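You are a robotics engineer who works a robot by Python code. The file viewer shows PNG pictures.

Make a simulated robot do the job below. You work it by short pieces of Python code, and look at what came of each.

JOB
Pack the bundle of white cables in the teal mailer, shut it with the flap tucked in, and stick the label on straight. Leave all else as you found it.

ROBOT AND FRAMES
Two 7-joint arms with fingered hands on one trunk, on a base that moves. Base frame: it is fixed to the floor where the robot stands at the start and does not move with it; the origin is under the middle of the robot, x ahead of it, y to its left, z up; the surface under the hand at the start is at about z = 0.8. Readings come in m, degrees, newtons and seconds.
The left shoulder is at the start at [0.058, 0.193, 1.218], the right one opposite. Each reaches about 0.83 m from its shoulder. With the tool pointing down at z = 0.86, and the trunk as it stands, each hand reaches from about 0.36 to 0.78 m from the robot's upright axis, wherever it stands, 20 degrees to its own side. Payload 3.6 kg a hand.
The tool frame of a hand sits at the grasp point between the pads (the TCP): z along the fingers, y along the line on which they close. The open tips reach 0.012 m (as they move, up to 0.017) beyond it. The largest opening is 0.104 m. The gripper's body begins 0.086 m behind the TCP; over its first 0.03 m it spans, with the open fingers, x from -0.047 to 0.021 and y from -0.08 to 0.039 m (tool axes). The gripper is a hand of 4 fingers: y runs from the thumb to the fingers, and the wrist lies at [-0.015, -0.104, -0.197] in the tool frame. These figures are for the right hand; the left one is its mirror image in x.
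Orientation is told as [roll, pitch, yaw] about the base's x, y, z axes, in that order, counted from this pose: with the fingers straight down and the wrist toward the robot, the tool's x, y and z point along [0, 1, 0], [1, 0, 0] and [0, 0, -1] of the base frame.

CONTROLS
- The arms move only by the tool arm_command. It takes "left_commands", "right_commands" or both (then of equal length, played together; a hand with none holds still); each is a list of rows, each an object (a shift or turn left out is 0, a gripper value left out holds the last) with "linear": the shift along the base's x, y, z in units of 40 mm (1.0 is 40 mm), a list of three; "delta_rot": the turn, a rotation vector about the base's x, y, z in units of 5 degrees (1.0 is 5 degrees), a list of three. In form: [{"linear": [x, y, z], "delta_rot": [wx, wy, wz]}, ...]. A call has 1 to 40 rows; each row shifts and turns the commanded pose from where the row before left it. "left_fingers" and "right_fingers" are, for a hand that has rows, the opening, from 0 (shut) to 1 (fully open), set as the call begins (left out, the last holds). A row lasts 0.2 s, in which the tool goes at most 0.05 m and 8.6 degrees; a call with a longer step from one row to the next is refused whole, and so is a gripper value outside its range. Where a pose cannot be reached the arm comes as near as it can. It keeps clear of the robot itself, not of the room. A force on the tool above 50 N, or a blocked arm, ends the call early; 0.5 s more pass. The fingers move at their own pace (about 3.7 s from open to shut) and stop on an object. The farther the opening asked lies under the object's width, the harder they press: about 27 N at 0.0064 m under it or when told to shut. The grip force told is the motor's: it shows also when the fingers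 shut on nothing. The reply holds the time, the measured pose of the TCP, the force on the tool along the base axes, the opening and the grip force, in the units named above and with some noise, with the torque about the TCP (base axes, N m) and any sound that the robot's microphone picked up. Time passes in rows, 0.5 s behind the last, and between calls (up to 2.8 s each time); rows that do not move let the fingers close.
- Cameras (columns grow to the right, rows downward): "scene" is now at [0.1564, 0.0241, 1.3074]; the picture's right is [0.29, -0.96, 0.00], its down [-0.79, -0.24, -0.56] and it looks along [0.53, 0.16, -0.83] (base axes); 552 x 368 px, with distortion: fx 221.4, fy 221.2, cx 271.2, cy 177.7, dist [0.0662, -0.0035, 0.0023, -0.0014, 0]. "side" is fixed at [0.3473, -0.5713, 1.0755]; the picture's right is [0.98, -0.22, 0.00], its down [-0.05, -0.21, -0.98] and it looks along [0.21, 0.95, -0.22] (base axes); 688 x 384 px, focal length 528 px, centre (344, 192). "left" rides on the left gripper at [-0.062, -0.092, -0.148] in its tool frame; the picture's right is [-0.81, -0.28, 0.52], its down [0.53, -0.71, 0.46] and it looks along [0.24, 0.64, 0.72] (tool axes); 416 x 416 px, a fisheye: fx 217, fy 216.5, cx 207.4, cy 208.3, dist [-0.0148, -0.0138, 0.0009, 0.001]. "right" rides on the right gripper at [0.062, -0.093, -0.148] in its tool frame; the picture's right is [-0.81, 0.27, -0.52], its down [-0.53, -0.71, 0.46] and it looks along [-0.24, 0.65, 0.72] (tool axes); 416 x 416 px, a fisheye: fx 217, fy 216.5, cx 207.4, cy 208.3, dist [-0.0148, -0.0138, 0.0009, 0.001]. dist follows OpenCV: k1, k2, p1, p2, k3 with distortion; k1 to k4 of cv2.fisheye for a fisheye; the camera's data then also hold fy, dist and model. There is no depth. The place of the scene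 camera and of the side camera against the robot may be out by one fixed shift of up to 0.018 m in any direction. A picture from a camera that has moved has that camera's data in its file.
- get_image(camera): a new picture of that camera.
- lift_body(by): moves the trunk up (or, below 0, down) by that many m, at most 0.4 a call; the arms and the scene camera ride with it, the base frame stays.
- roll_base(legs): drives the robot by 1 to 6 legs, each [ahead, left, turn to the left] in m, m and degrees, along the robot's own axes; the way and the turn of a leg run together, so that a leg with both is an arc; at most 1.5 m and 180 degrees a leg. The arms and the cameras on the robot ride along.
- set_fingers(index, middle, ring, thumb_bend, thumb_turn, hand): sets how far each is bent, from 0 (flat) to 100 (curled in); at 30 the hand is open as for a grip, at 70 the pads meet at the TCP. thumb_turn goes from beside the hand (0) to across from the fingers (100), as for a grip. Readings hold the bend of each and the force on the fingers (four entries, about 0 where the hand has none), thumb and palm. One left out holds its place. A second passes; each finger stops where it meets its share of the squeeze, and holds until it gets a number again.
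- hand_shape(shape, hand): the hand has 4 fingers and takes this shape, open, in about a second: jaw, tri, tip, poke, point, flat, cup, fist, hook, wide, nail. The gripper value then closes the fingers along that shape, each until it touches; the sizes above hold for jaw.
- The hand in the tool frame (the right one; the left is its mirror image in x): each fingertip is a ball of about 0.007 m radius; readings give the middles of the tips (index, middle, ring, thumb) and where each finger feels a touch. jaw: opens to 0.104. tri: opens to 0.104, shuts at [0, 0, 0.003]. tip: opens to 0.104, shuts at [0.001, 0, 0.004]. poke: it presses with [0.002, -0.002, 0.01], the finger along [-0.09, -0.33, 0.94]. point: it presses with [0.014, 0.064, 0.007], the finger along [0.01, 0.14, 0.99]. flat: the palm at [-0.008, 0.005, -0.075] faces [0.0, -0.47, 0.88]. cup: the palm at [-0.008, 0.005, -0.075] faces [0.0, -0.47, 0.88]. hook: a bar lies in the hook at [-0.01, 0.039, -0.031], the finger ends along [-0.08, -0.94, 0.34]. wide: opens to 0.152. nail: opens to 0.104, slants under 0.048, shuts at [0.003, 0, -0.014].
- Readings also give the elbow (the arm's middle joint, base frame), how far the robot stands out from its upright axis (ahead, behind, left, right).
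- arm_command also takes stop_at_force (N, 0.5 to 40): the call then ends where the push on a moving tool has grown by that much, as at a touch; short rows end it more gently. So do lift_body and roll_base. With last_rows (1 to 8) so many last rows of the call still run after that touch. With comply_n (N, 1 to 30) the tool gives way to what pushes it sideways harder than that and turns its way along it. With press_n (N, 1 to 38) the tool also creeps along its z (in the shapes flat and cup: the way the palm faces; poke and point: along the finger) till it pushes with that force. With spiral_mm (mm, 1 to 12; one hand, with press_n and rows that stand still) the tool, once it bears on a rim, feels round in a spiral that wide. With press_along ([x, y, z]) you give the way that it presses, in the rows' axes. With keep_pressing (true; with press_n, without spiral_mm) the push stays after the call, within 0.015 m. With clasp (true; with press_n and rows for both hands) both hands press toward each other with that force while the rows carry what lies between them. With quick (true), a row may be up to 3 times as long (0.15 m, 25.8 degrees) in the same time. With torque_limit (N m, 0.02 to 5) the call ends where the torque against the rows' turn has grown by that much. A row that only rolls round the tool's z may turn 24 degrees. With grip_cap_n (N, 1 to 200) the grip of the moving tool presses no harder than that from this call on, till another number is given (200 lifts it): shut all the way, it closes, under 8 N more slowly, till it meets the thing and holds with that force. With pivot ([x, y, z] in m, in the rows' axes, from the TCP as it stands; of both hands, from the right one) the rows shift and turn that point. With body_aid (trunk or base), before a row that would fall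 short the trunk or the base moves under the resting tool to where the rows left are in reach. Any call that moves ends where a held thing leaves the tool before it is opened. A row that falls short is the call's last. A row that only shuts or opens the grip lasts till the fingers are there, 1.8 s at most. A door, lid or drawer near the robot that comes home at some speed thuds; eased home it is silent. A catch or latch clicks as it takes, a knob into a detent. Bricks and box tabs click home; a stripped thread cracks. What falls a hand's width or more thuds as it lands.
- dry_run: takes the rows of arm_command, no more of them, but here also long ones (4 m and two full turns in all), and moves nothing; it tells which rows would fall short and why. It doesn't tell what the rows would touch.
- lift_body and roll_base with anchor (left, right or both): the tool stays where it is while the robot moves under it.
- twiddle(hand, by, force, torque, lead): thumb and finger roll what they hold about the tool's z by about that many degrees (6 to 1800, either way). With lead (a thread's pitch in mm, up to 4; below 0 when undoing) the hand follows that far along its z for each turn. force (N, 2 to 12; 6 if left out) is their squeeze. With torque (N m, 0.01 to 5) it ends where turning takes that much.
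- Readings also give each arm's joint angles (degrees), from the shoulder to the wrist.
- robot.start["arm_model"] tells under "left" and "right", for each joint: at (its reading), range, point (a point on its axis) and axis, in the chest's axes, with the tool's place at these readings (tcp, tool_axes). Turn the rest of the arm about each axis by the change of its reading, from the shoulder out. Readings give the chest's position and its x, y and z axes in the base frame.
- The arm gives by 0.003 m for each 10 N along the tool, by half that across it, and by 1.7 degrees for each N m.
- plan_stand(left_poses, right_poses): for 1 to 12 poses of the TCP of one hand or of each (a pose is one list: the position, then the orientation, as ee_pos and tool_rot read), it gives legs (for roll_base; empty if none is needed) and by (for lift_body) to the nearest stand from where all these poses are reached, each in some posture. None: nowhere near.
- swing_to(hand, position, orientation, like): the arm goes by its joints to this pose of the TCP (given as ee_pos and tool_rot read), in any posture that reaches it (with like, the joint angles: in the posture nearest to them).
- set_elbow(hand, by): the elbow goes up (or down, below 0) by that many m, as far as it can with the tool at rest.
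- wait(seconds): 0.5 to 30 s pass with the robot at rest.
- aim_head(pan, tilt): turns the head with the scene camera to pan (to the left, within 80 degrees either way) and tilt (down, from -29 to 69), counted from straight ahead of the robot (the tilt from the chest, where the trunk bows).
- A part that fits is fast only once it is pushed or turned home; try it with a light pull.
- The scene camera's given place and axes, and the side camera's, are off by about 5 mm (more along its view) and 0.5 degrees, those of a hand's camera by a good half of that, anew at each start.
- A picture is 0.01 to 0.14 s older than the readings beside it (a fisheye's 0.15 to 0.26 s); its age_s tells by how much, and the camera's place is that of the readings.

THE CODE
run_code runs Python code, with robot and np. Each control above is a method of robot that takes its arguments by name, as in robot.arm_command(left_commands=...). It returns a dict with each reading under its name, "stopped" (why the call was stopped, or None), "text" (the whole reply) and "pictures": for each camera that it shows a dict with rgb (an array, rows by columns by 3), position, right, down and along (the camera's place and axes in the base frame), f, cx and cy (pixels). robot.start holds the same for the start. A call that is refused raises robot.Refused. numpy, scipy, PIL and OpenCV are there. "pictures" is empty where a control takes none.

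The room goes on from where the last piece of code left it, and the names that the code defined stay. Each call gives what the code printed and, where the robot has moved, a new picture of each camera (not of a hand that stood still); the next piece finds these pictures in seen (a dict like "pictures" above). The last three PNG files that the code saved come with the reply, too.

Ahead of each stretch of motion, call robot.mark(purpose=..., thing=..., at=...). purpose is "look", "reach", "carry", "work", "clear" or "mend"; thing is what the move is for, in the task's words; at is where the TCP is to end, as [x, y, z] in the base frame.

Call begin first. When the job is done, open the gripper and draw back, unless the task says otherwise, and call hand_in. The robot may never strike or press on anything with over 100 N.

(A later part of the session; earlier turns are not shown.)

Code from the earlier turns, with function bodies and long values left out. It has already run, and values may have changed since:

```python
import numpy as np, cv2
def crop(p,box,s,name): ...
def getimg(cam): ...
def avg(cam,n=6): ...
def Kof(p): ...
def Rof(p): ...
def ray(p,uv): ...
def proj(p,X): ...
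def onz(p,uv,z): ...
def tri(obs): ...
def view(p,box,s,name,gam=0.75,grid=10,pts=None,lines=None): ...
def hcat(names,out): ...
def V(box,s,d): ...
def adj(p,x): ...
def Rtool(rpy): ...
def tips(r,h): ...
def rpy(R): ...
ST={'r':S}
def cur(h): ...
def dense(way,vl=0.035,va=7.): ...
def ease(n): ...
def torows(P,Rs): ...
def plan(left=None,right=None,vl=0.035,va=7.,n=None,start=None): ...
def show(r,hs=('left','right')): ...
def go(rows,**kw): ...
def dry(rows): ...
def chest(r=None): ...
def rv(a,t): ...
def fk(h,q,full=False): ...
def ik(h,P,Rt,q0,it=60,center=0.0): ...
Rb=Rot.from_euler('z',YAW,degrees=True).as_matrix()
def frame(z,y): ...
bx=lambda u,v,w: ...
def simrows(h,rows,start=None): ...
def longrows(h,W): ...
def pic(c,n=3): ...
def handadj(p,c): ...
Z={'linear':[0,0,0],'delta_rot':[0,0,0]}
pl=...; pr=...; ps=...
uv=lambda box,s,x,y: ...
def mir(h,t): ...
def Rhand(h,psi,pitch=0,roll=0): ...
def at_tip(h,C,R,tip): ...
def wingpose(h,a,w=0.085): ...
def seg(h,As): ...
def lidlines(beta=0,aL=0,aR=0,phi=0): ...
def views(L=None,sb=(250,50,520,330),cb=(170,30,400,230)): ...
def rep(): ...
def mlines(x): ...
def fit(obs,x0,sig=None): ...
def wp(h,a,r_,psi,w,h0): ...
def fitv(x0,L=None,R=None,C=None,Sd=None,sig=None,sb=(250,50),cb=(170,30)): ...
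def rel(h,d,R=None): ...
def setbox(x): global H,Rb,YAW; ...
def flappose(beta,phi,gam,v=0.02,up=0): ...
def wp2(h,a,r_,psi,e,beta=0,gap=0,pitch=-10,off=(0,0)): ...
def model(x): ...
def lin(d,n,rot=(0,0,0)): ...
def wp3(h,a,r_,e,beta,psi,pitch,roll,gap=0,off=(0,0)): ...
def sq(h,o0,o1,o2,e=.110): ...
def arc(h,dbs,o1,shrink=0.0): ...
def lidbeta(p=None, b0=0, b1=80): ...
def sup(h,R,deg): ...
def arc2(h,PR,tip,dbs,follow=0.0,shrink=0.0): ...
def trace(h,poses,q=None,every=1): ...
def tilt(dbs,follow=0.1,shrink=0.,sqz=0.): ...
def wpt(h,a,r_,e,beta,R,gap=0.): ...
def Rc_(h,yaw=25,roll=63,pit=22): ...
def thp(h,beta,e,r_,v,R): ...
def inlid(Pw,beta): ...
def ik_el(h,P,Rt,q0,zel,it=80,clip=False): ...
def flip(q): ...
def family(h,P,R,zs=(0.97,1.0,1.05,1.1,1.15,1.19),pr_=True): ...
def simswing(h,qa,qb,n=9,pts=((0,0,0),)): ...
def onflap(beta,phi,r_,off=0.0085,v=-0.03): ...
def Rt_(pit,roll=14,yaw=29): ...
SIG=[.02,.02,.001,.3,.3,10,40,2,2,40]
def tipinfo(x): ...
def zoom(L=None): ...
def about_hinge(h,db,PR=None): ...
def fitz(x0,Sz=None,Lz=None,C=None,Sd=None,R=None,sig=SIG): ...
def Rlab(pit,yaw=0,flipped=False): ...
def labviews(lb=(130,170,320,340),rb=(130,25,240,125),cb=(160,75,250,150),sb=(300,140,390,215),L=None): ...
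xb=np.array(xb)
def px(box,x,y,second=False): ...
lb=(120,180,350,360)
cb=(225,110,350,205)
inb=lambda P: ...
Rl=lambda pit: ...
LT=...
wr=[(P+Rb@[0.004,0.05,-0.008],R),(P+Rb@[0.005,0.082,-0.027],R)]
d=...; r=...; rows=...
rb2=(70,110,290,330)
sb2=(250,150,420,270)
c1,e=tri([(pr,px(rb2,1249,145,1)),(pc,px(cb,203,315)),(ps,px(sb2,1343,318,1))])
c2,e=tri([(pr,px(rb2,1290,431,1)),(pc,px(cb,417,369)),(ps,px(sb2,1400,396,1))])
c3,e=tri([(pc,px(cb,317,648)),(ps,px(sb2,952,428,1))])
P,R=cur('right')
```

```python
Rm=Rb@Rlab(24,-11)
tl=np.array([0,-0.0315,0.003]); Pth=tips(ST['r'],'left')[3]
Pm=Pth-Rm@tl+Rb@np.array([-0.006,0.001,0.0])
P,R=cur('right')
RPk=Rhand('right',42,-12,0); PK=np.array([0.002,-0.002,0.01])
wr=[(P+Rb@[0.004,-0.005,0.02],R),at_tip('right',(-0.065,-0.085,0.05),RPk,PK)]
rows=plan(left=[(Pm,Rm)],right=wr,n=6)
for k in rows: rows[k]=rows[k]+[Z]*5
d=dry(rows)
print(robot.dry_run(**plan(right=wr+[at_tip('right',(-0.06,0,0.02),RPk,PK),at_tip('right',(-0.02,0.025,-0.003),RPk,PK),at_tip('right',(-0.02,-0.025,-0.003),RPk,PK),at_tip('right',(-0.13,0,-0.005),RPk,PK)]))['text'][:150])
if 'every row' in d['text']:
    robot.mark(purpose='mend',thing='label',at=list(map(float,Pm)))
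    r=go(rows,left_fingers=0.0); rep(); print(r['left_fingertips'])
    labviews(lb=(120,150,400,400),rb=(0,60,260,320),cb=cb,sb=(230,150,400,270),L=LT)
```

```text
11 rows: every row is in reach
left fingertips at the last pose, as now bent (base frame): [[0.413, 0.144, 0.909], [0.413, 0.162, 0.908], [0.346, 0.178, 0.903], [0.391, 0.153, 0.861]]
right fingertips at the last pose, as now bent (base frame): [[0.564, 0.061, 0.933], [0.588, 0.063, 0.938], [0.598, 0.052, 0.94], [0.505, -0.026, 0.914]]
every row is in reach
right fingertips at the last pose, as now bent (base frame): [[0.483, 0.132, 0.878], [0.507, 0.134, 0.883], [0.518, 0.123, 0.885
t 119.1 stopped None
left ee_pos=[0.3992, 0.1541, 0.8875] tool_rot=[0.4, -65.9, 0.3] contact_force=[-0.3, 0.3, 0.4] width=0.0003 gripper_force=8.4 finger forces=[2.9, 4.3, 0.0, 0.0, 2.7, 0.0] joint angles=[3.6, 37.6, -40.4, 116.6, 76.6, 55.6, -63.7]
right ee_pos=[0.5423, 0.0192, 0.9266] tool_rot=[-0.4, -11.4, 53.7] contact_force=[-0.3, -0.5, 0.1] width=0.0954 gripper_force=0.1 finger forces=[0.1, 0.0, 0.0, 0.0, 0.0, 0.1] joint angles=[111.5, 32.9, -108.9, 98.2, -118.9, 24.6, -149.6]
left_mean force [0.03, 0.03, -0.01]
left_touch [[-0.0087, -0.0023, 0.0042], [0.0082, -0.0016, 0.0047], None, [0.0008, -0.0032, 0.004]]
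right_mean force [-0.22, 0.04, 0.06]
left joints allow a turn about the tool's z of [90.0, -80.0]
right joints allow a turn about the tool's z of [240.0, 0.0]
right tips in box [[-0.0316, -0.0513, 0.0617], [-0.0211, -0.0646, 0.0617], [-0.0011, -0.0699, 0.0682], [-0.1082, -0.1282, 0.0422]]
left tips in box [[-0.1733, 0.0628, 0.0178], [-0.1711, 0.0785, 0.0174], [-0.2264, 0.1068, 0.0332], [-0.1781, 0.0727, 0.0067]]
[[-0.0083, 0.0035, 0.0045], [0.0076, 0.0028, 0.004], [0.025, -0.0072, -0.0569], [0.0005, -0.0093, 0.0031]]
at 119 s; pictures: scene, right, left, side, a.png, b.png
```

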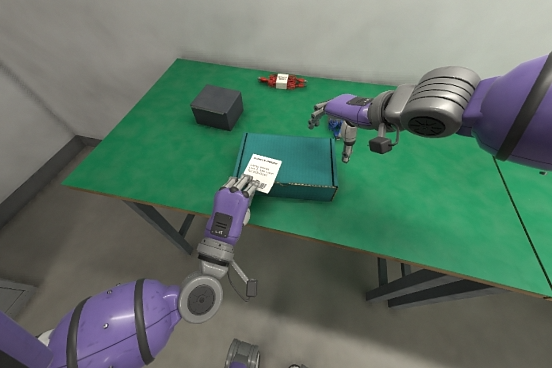

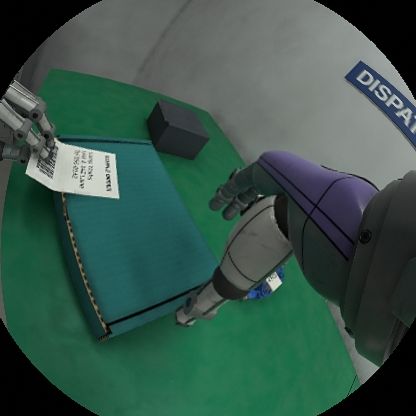

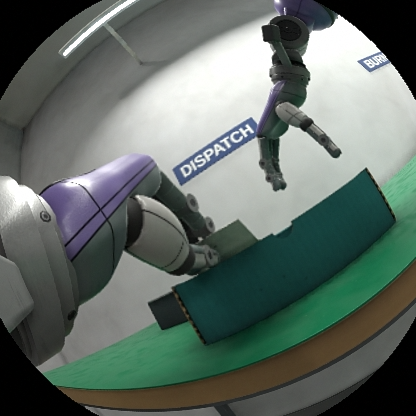

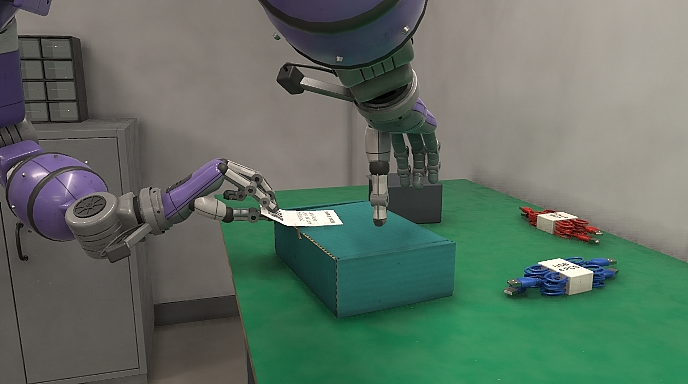

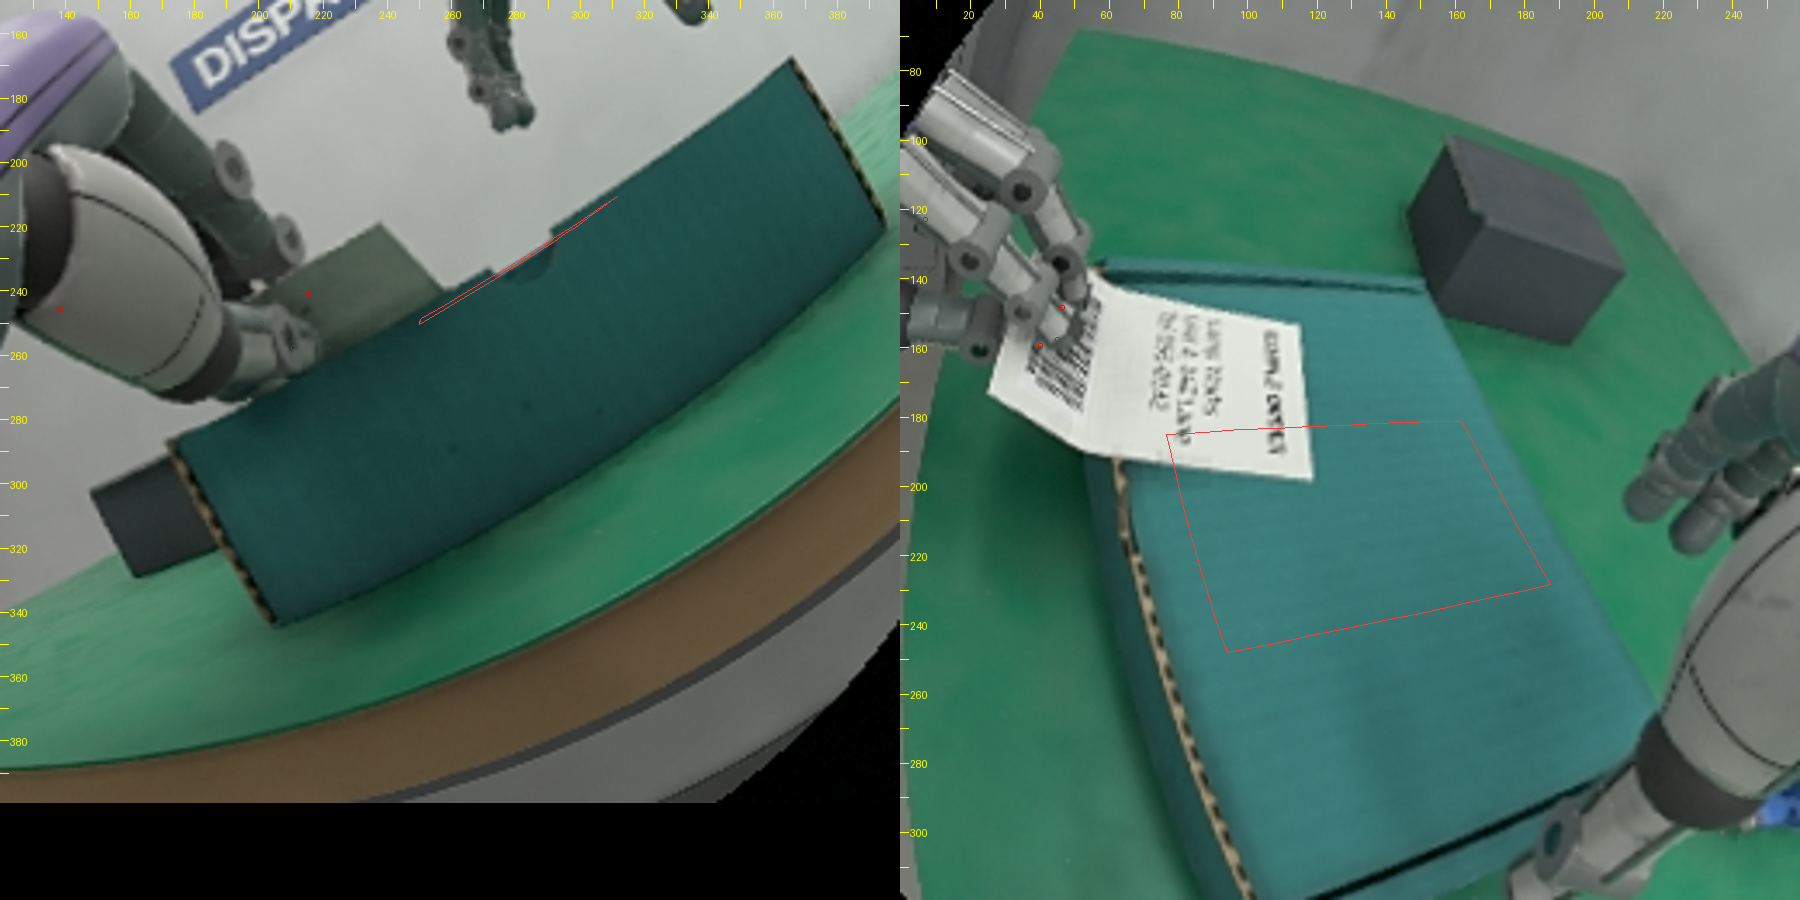

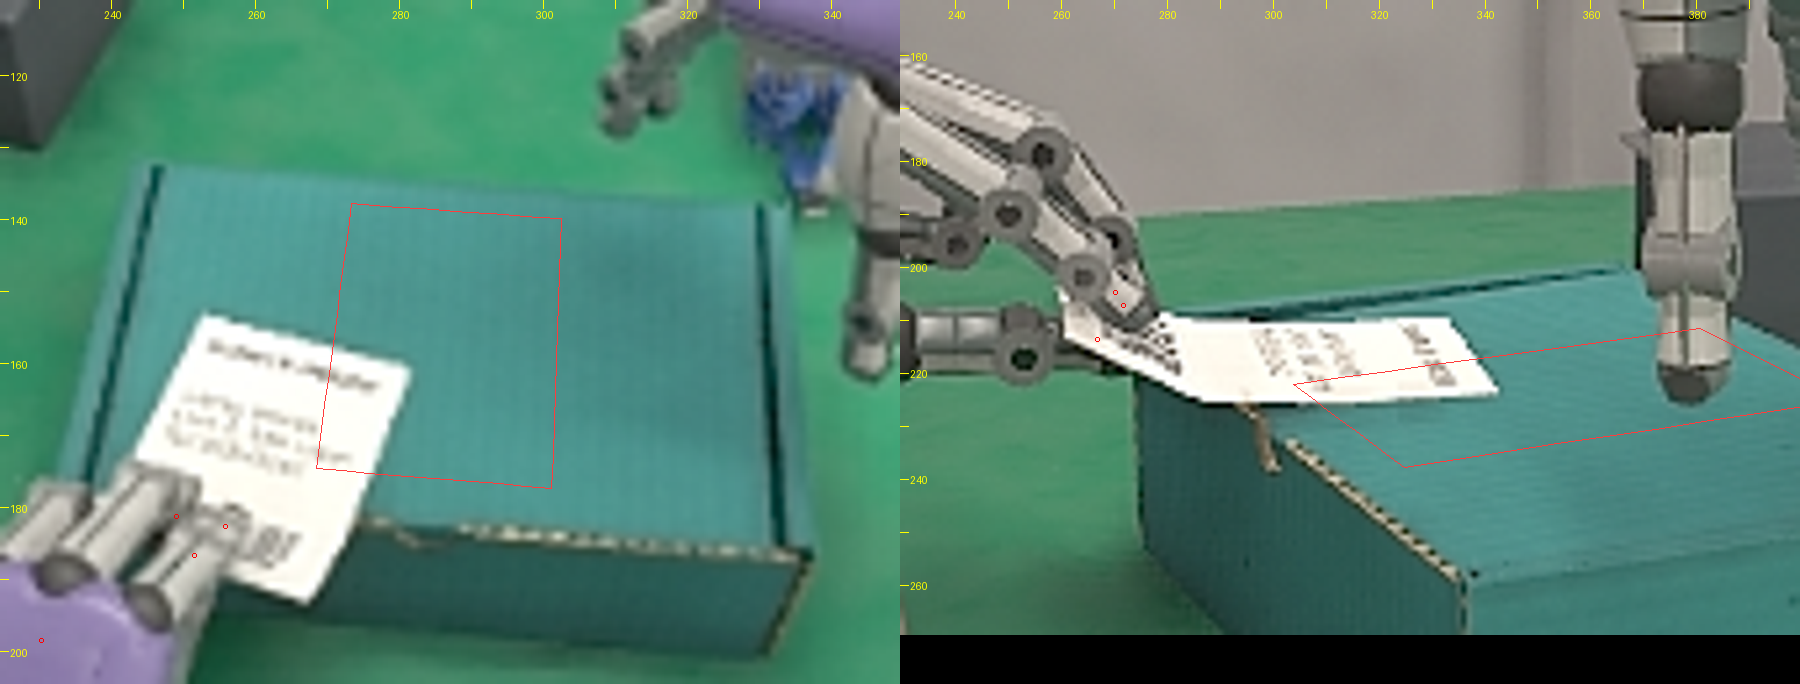

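```python
wr=[at_tip('right',(-0.10,-0.092,0.018),RPk,PK),at_tip('right',(-0.107,-0.092,-0.006),RPk,PK)]
robot.mark(purpose='mend',thing='lid of the teal mailer',at=list(map(float,wr[-1][0])))
r=robot.hand_shape(shape='poke',hand='right'); ST['r']=r; print(r['right_fingertips'])
rows=plan(right=wr,vl=0.013); d=dry(rows)
if 'every row' in d['text']:
    r=go(rows); rep(); print(r['right_fingertips'])
labviews(lb=(120,150,400,400),rb=(0,60,300,330),cb=cb,sb=(230,150,400,270),L=LT)
```

```text
[[0.0012, 0.0029, 0.0041], [-0.0093, -0.0036, -0.0414], [-0.0244, -0.007, -0.0526], [0.0053, -0.0028, -0.0387]]
7 rows: every row is in reach
right fingertips at the last pose, as now bent (base frame): [[0.501, 0.013, 0.873], [0.501, -0.007, 0.916], [0.51, -0.022, 0.926], [0.489, 0.003, 0.914]]
t 121.9 stopped None
right ee_pos=[0.5023, 0.0098, 0.8774] tool_rot=[0.4, -12.4, 53.5] contact_force=[-1.1, 0.9, 3.8] width=0.0001 gripper_force=0.0 finger forces=[4.3, 0.1, 0.0, 0.0, 0.1, 0.0] joint angles=[100.2, 37.7, -104.5, 104.2, -136.3, 26.0, -141.3]
left_touch [[-0.0095, -0.0039, 0.0038], [0.009, -0.003, 0.004], None, [0.0003, -0.0024, 0.0038]]
right_touch [[0.0051, 0.0037, 0.0106], None, None, None]
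right joints allow a turn about the tool's z of [360.0, -10.0]
right tips in box [[-0.1054, -0.0883, 0.0035], [-0.1085, -0.1062, 0.051], [-0.1019, -0.1209, 0.0594], [-0.1176, -0.0937, 0.0452]]
left tips in box [[-0.1743, 0.0623, 0.0163], [-0.17, 0.0794, 0.016], [-0.2328, 0.1084, 0.0387], [-0.1781, 0.0728, 0.0066]]
[[0.0016, 0.0001, 0.003], [-0.0093, -0.0037, -0.0465], [-0.0246, -0.0067, -0.0559], [0.006, -0.0033, -0.0404]]
at 122 s; pictures: scene, right, side, a.png, b.png
```

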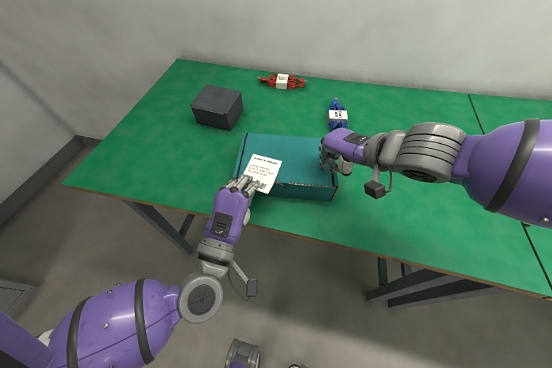

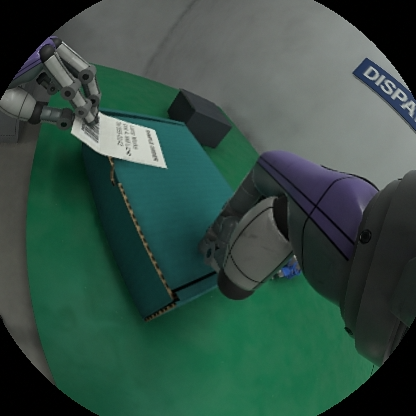

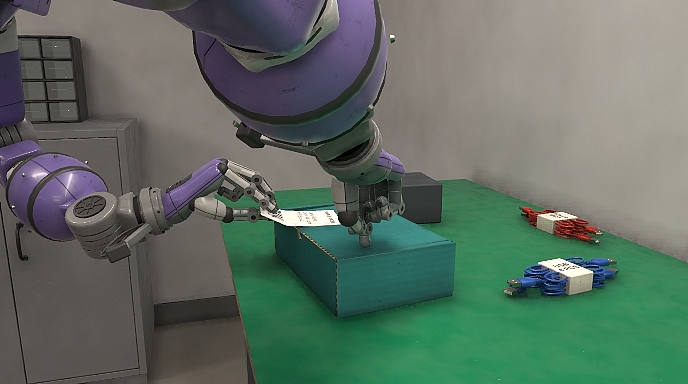

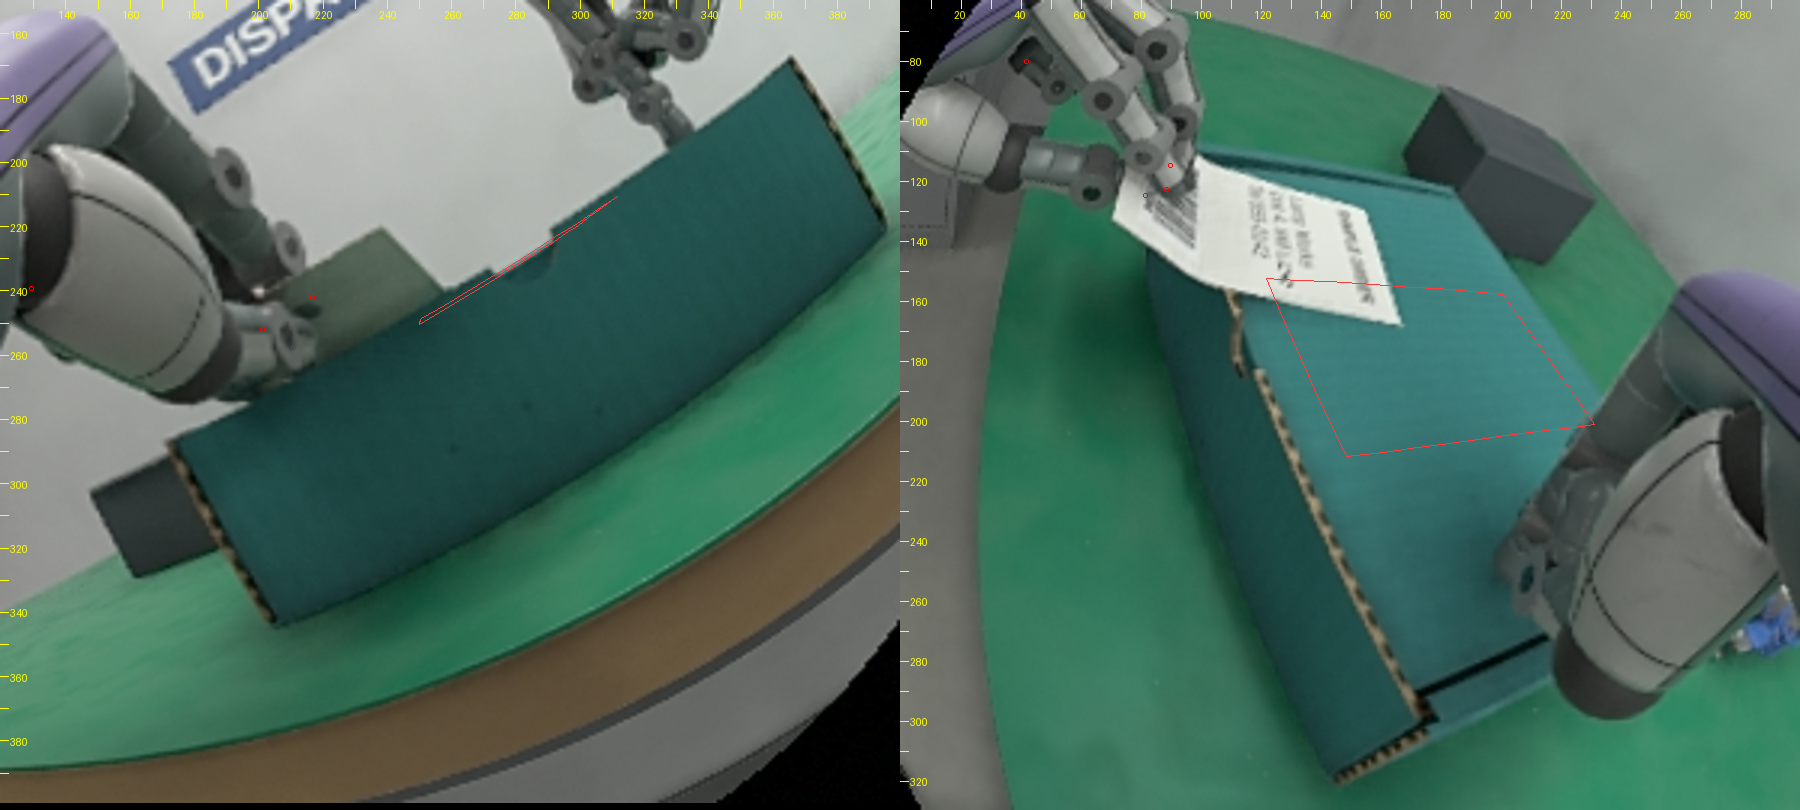

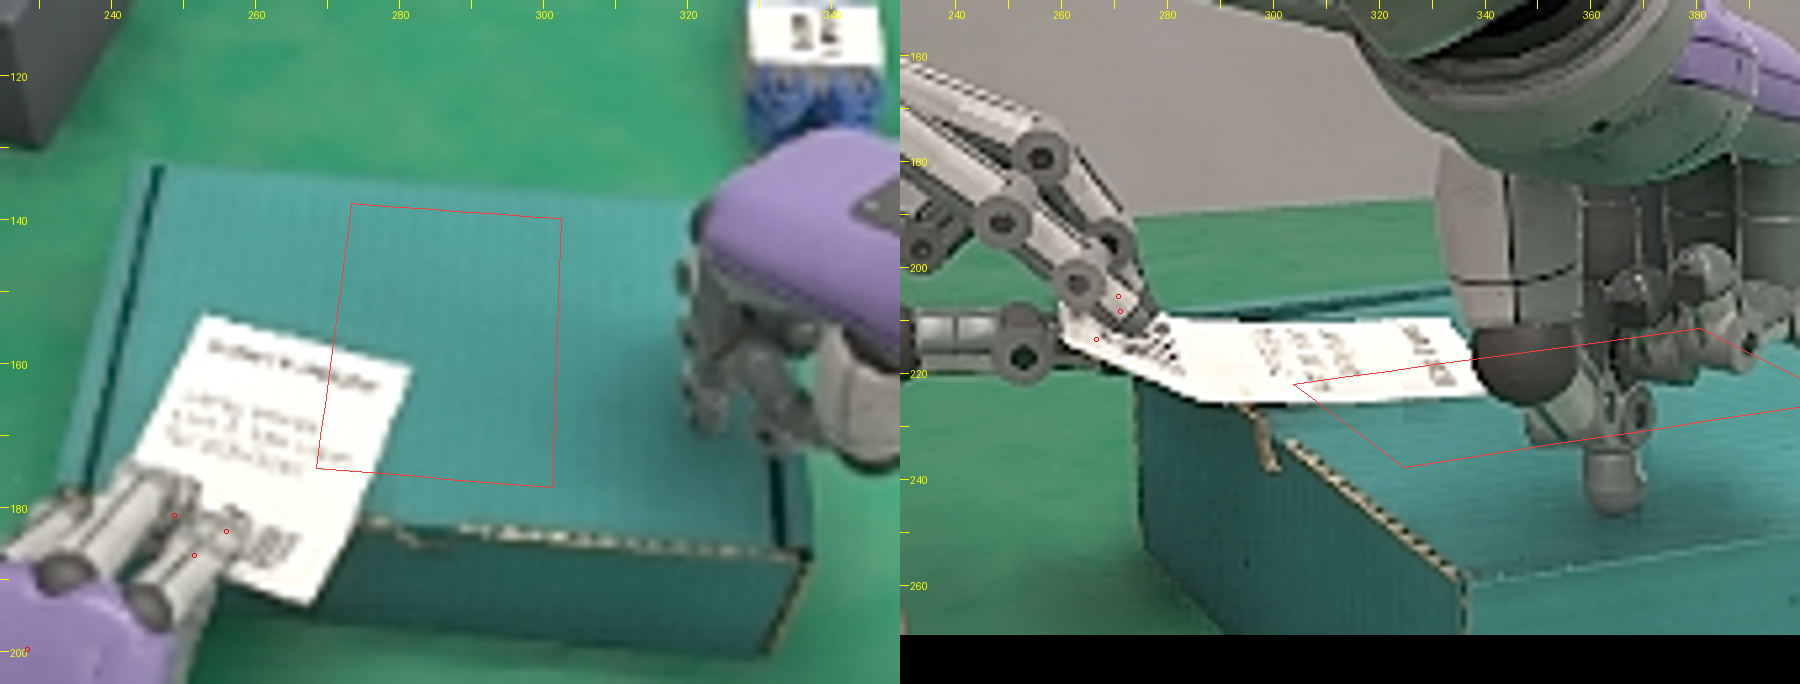

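```python
P,R=cur('left'); ld=Rb@np.array([np.cos(np.radians(-11.3)),np.sin(np.radians(-11.3)),0]); up=np.array([0,0,1.])
wl=[(P+0.007*ld+0.018*up,Rb@Rlab(27,-11.3)),(P+0.018*ld+0.043*up,Rb@Rlab(29,-11.3)),(P+0.025*ld+0.072*up,Rb@Rlab(26,-11.3))]
rows=plan(left=wl,vl=0.011); d=dry(rows)
if 'every row' in d['text']:
    robot.mark(purpose='mend',thing='label',at=list(map(float,wl[-1][0])))
    r=go(rows); rep(); print(r['left_fingertips'],r['right_finger forces'])
labviews(lb=(120,150,400,400),rb=(0,10,300,300),cb=cb,sb=(230,130,400,270),L=LT)
```

```text
9 rows: every row is in reach
left fingertips at the last pose, as now bent (base frame): [[0.428, 0.144, 0.959], [0.429, 0.162, 0.959], [0.363, 0.178, 0.983], [0.423, 0.153, 0.95]]
t 124.2 stopped None
left ee_pos=[0.4223, 0.1543, 0.9606] tool_rot=[0.6, -63.6, -0.2] contact_force=[0.4, 0.3, 0.0] width=0.0003 gripper_force=7.5 finger forces=[4.1, 4.2, 0.1, 0.1, 8.2, 0.0] joint angles=[5.1, 39.5, -34.4, 131.5, 96.3, 49.0, -83.6]
left_touch [[-0.0089, -0.0034, 0.0043], [0.0084, -0.0024, 0.0043], None, [-0.0001, -0.0024, 0.0039]]
right_touch [[0.0065, -0.0043, 0.0099], None, None, None]
left joints allow a turn about the tool's z of [80.0, -70.0]
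right tips in box [[-0.1119, -0.0933, 0.0046], [-0.1092, -0.107, 0.0505], [-0.1026, -0.1217, 0.0589], [-0.1182, -0.0944, 0.0447]]
left tips in box [[-0.1516, 0.0578, 0.0893], [-0.1472, 0.0749, 0.089], [-0.2079, 0.1033, 0.1147], [-0.1558, 0.0684, 0.0799]]
[[-0.009, 0.0019, 0.0044], [0.0086, 0.002, 0.0054], [0.0249, -0.004, -0.0642], [0.0005, -0.0093, 0.0031]] [2.4, 0.0, 0.0, 0.1, 0.1, 0.0]
at 124 s; pictures: scene, left, side, a.png, b.png
```

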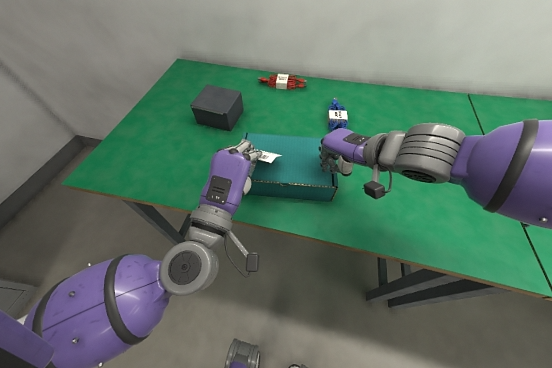

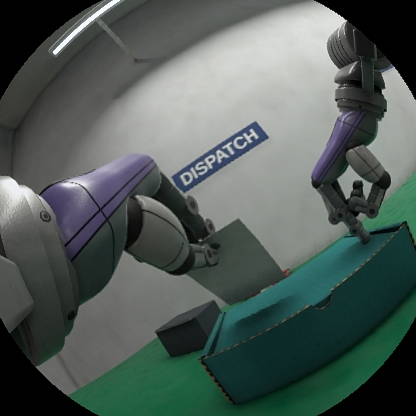

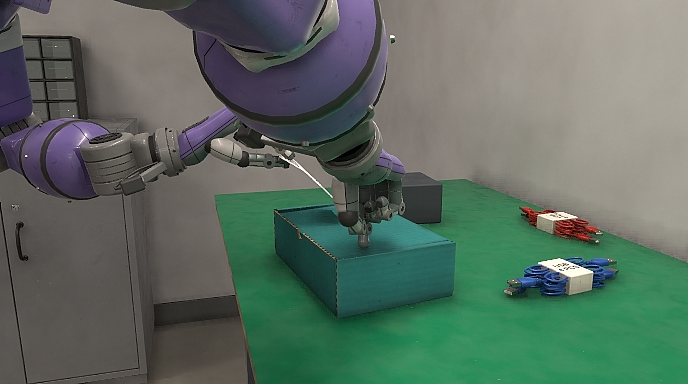

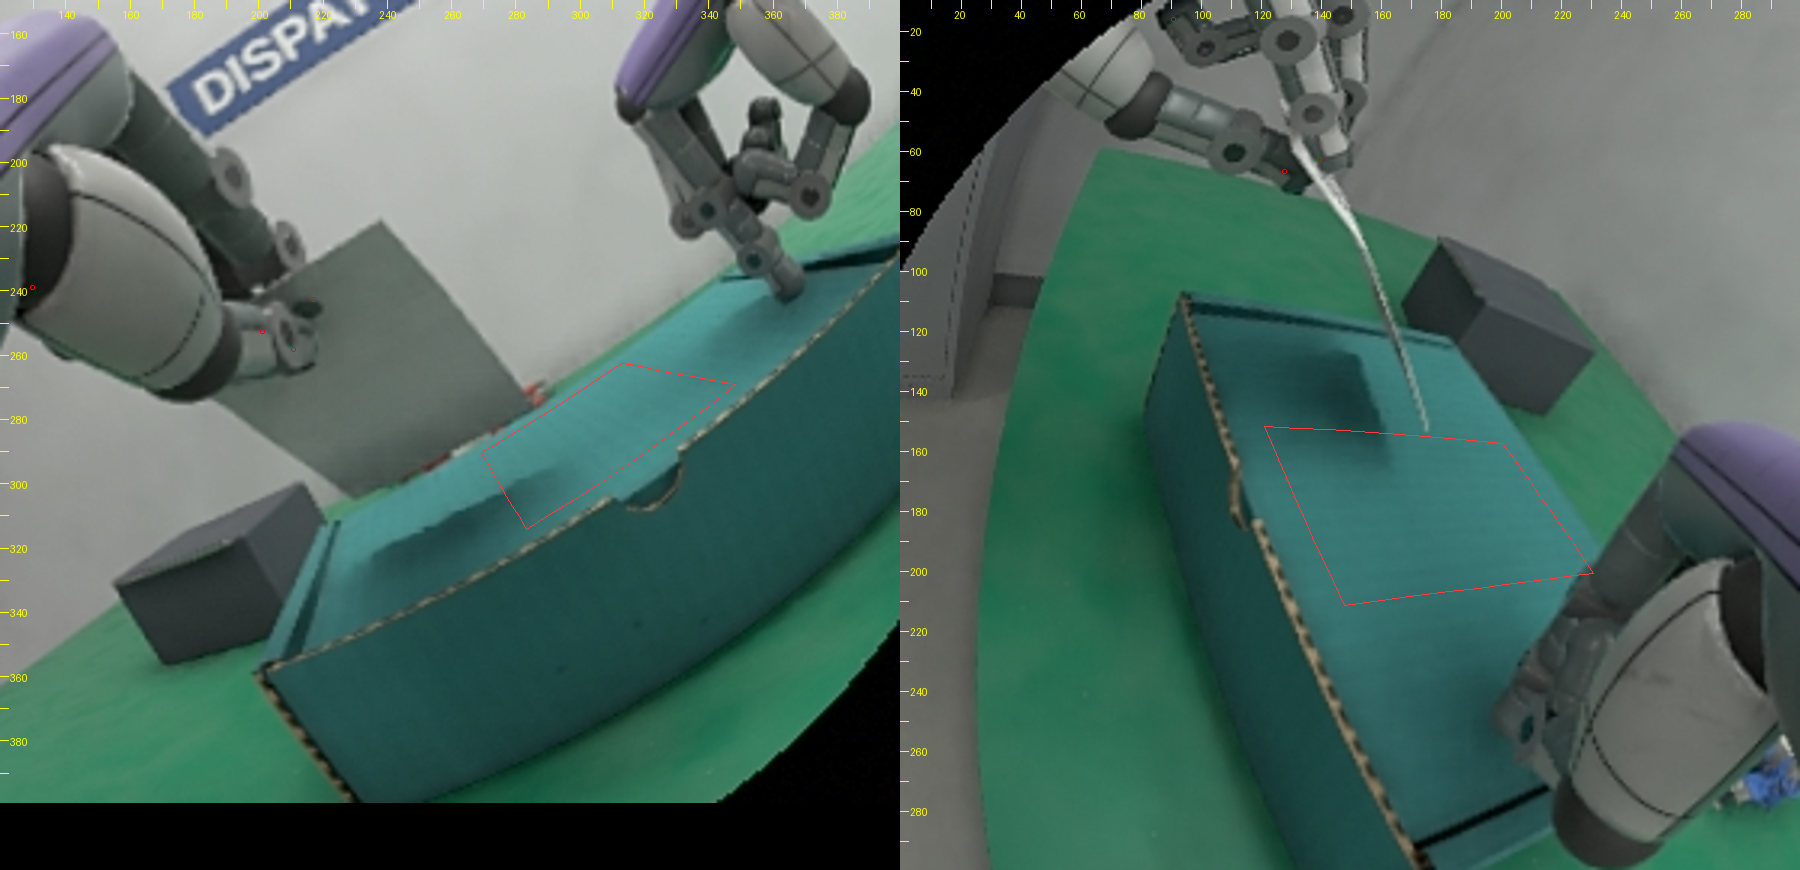

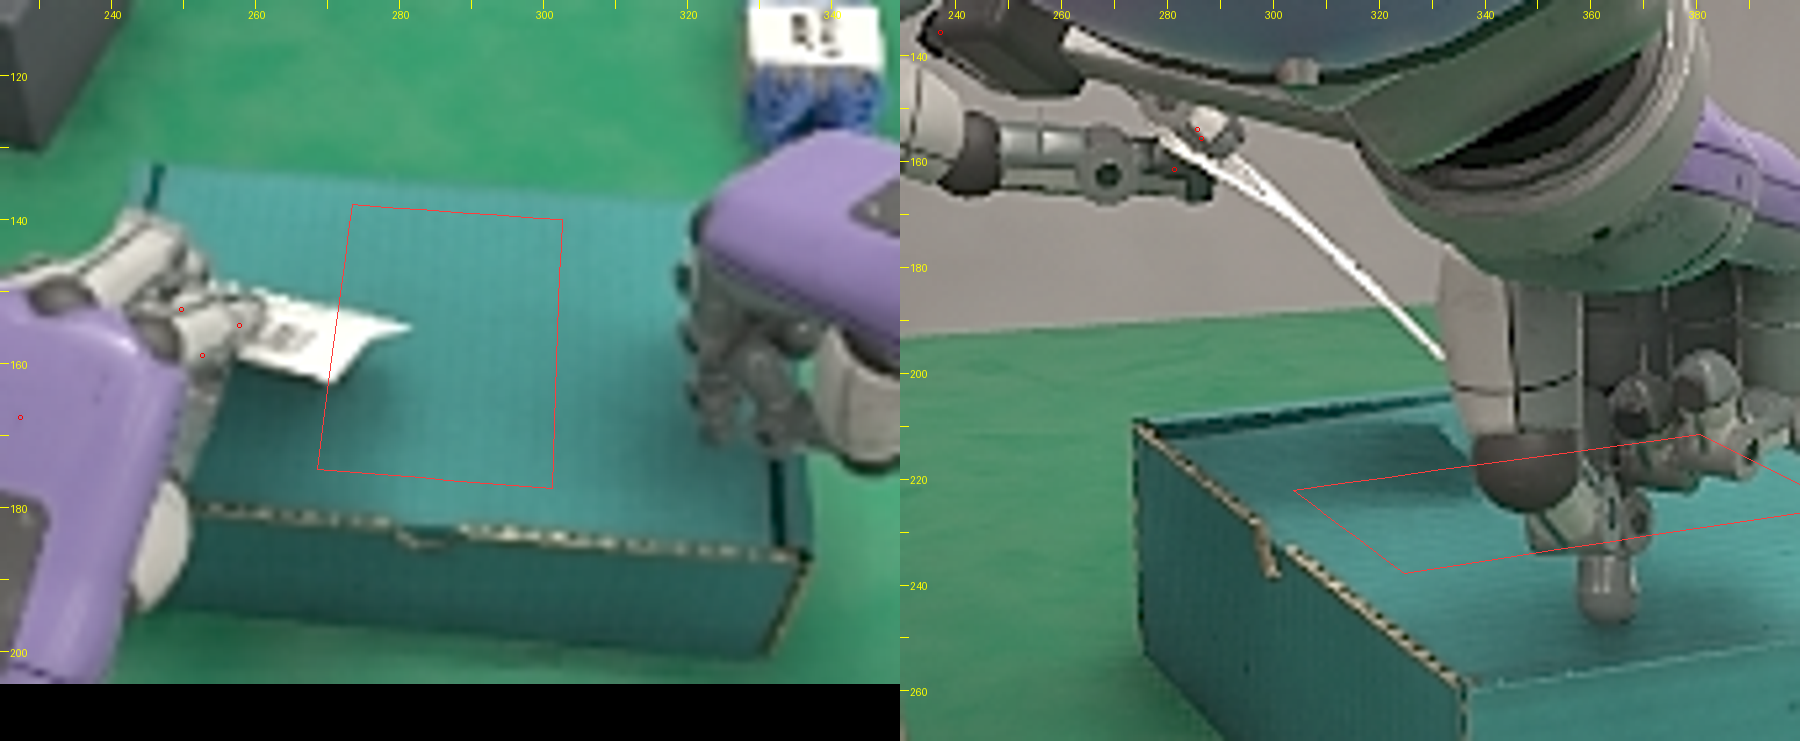

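```python
lb3=(120,150,400,400);rb3=(0,10,300,300);sb3=(230,130,400,270)
obs=[(pl,{'FLT':np.array(px(lb3,252,672))}),(pr,{'FLT':np.array(px(rb3,1181,291,1)),'BLT':np.array(px(rb3,1451,335,1)),'FLT-FRT':np.array(px(rb3,1412,860,1))}),(pc,{'FRT':np.array(px(cb,814,559)),'FRB':np.array(px(cb,768,660)),'BLT':np.array(px(cb,135,161)),'FLT-FRT':np.array(px(cb,200,514))}),(ps,{'FLT':np.array(px(sb3,1132,421,1)),'FRT':np.array(px(sb3,1466,693,1)),'FLB':np.array(px(sb3,1142,655,1))})]
xn=fit(obs,xb,SIG); print(xb[:6])
xb[:6]=xn[:6]; setbox(xb)
c2,e=tri([(pr,px(rb3,1428,434,1)),(pc,px(cb,414,327)),(pl,px(lb3,535,407))]);print('far right',inb(c2),e)
c3,e=tri([(pc,px(cb,333,384)),(pl,px(lb3,381,218)),(ps,px(sb3,1160,141,1))]);print('near right',inb(c3),e)
print('yaw right edge',np.degrees(np.arctan2(*(inb(c2)-inb(c3))[[1,0]])),np.linalg.norm(c2-c3))
P,R=cur('left'); print('in tool',(c2-P)@R,(c3-P)@R)
LT=[[bx(-.017,.039,0),bx(-.017,-.039,0),bx(-.133,-.039,-.003),bx(-.133,.039,-.003),bx(-.017,.039,0)]]
wl=[(bx(-.099,0.002,.078),Rb@Rlab(22,0))]
rows=plan(left=wl,vl=0.025); d=dry(rows)
if 'every row' in d['text']:
    robot.mark(purpose='mend',thing='label',at=list(map(float,bx(-.116,0,.022))))
    r=go(rows); rep()
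lb4=(120,180,380,380);rb4=(90,30,300,240)
labviews(lb=lb4,rb=rb4,cb=cb,sb=(270,130,420,250),L=LT)
```

```text
fit [ 0.5872  0.1212  0.8707  0.0606 -0.1133 11.4106 91.     89.4548 90.
 90.    ] rms 1.0222647343419606
[ 0.5872  0.1189  0.8704 -0.0864 -0.0449 11.4841]
far right [-0.0892  0.0104  0.0207] [np.float64(0.6), np.float64(2.0), np.float64(1.8)]
near right [-0.1727  0.0277  0.0945] [np.float64(1.8), np.float64(2.2), np.float64(1.3)]
yaw right edge -11.705251266530123 0.1127988869376682
in tool [-0.0413 -0.0281  0.0979] [-0.0399  0.0001 -0.0113]
6 rows: every row is in reach
left fingertips at the last pose, as now bent (base frame): [[0.497, 0.095, 0.948], [0.495, 0.113, 0.947], [0.426, 0.116, 0.968], [0.491, 0.103, 0.938]]
t 125.7 stopped None
left ee_pos=[0.4902, 0.1036, 0.9485] tool_rot=[-0.3, -68.0, 11.3] contact_force=[-0.4, -0.1, -0.1] width=0.0003 gripper_force=8.4 finger forces=[4.1, 4.2, 0.1, 0.0, 8.0, 0.0] joint angles=[18.8, 18.0, -39.9, 113.2, 87.6, 53.7, -88.5]
left_touch [[-0.0082, -0.0034, 0.0042], [0.0091, -0.0035, 0.0047], None, [-0.0001, -0.0031, 0.0036]]
right_touch [[0.0075, -0.0063, 0.0069], None, None, None]
left joints allow a turn about the tool's z of [80.0, -50.0]
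right tips in box [[-0.116, -0.0957, 0.0046], [-0.1105, -0.1096, 0.0493], [-0.1038, -0.1243, 0.0578], [-0.1195, -0.0971, 0.0436]]
left tips in box [[-0.0939, -0.0071, 0.0776], [-0.0928, 0.0105, 0.0773], [-0.1594, 0.0272, 0.0978], [-0.0992, 0.0024, 0.0677]]
at 126 s; pictures: scene, left, side, a.png, b.png
```

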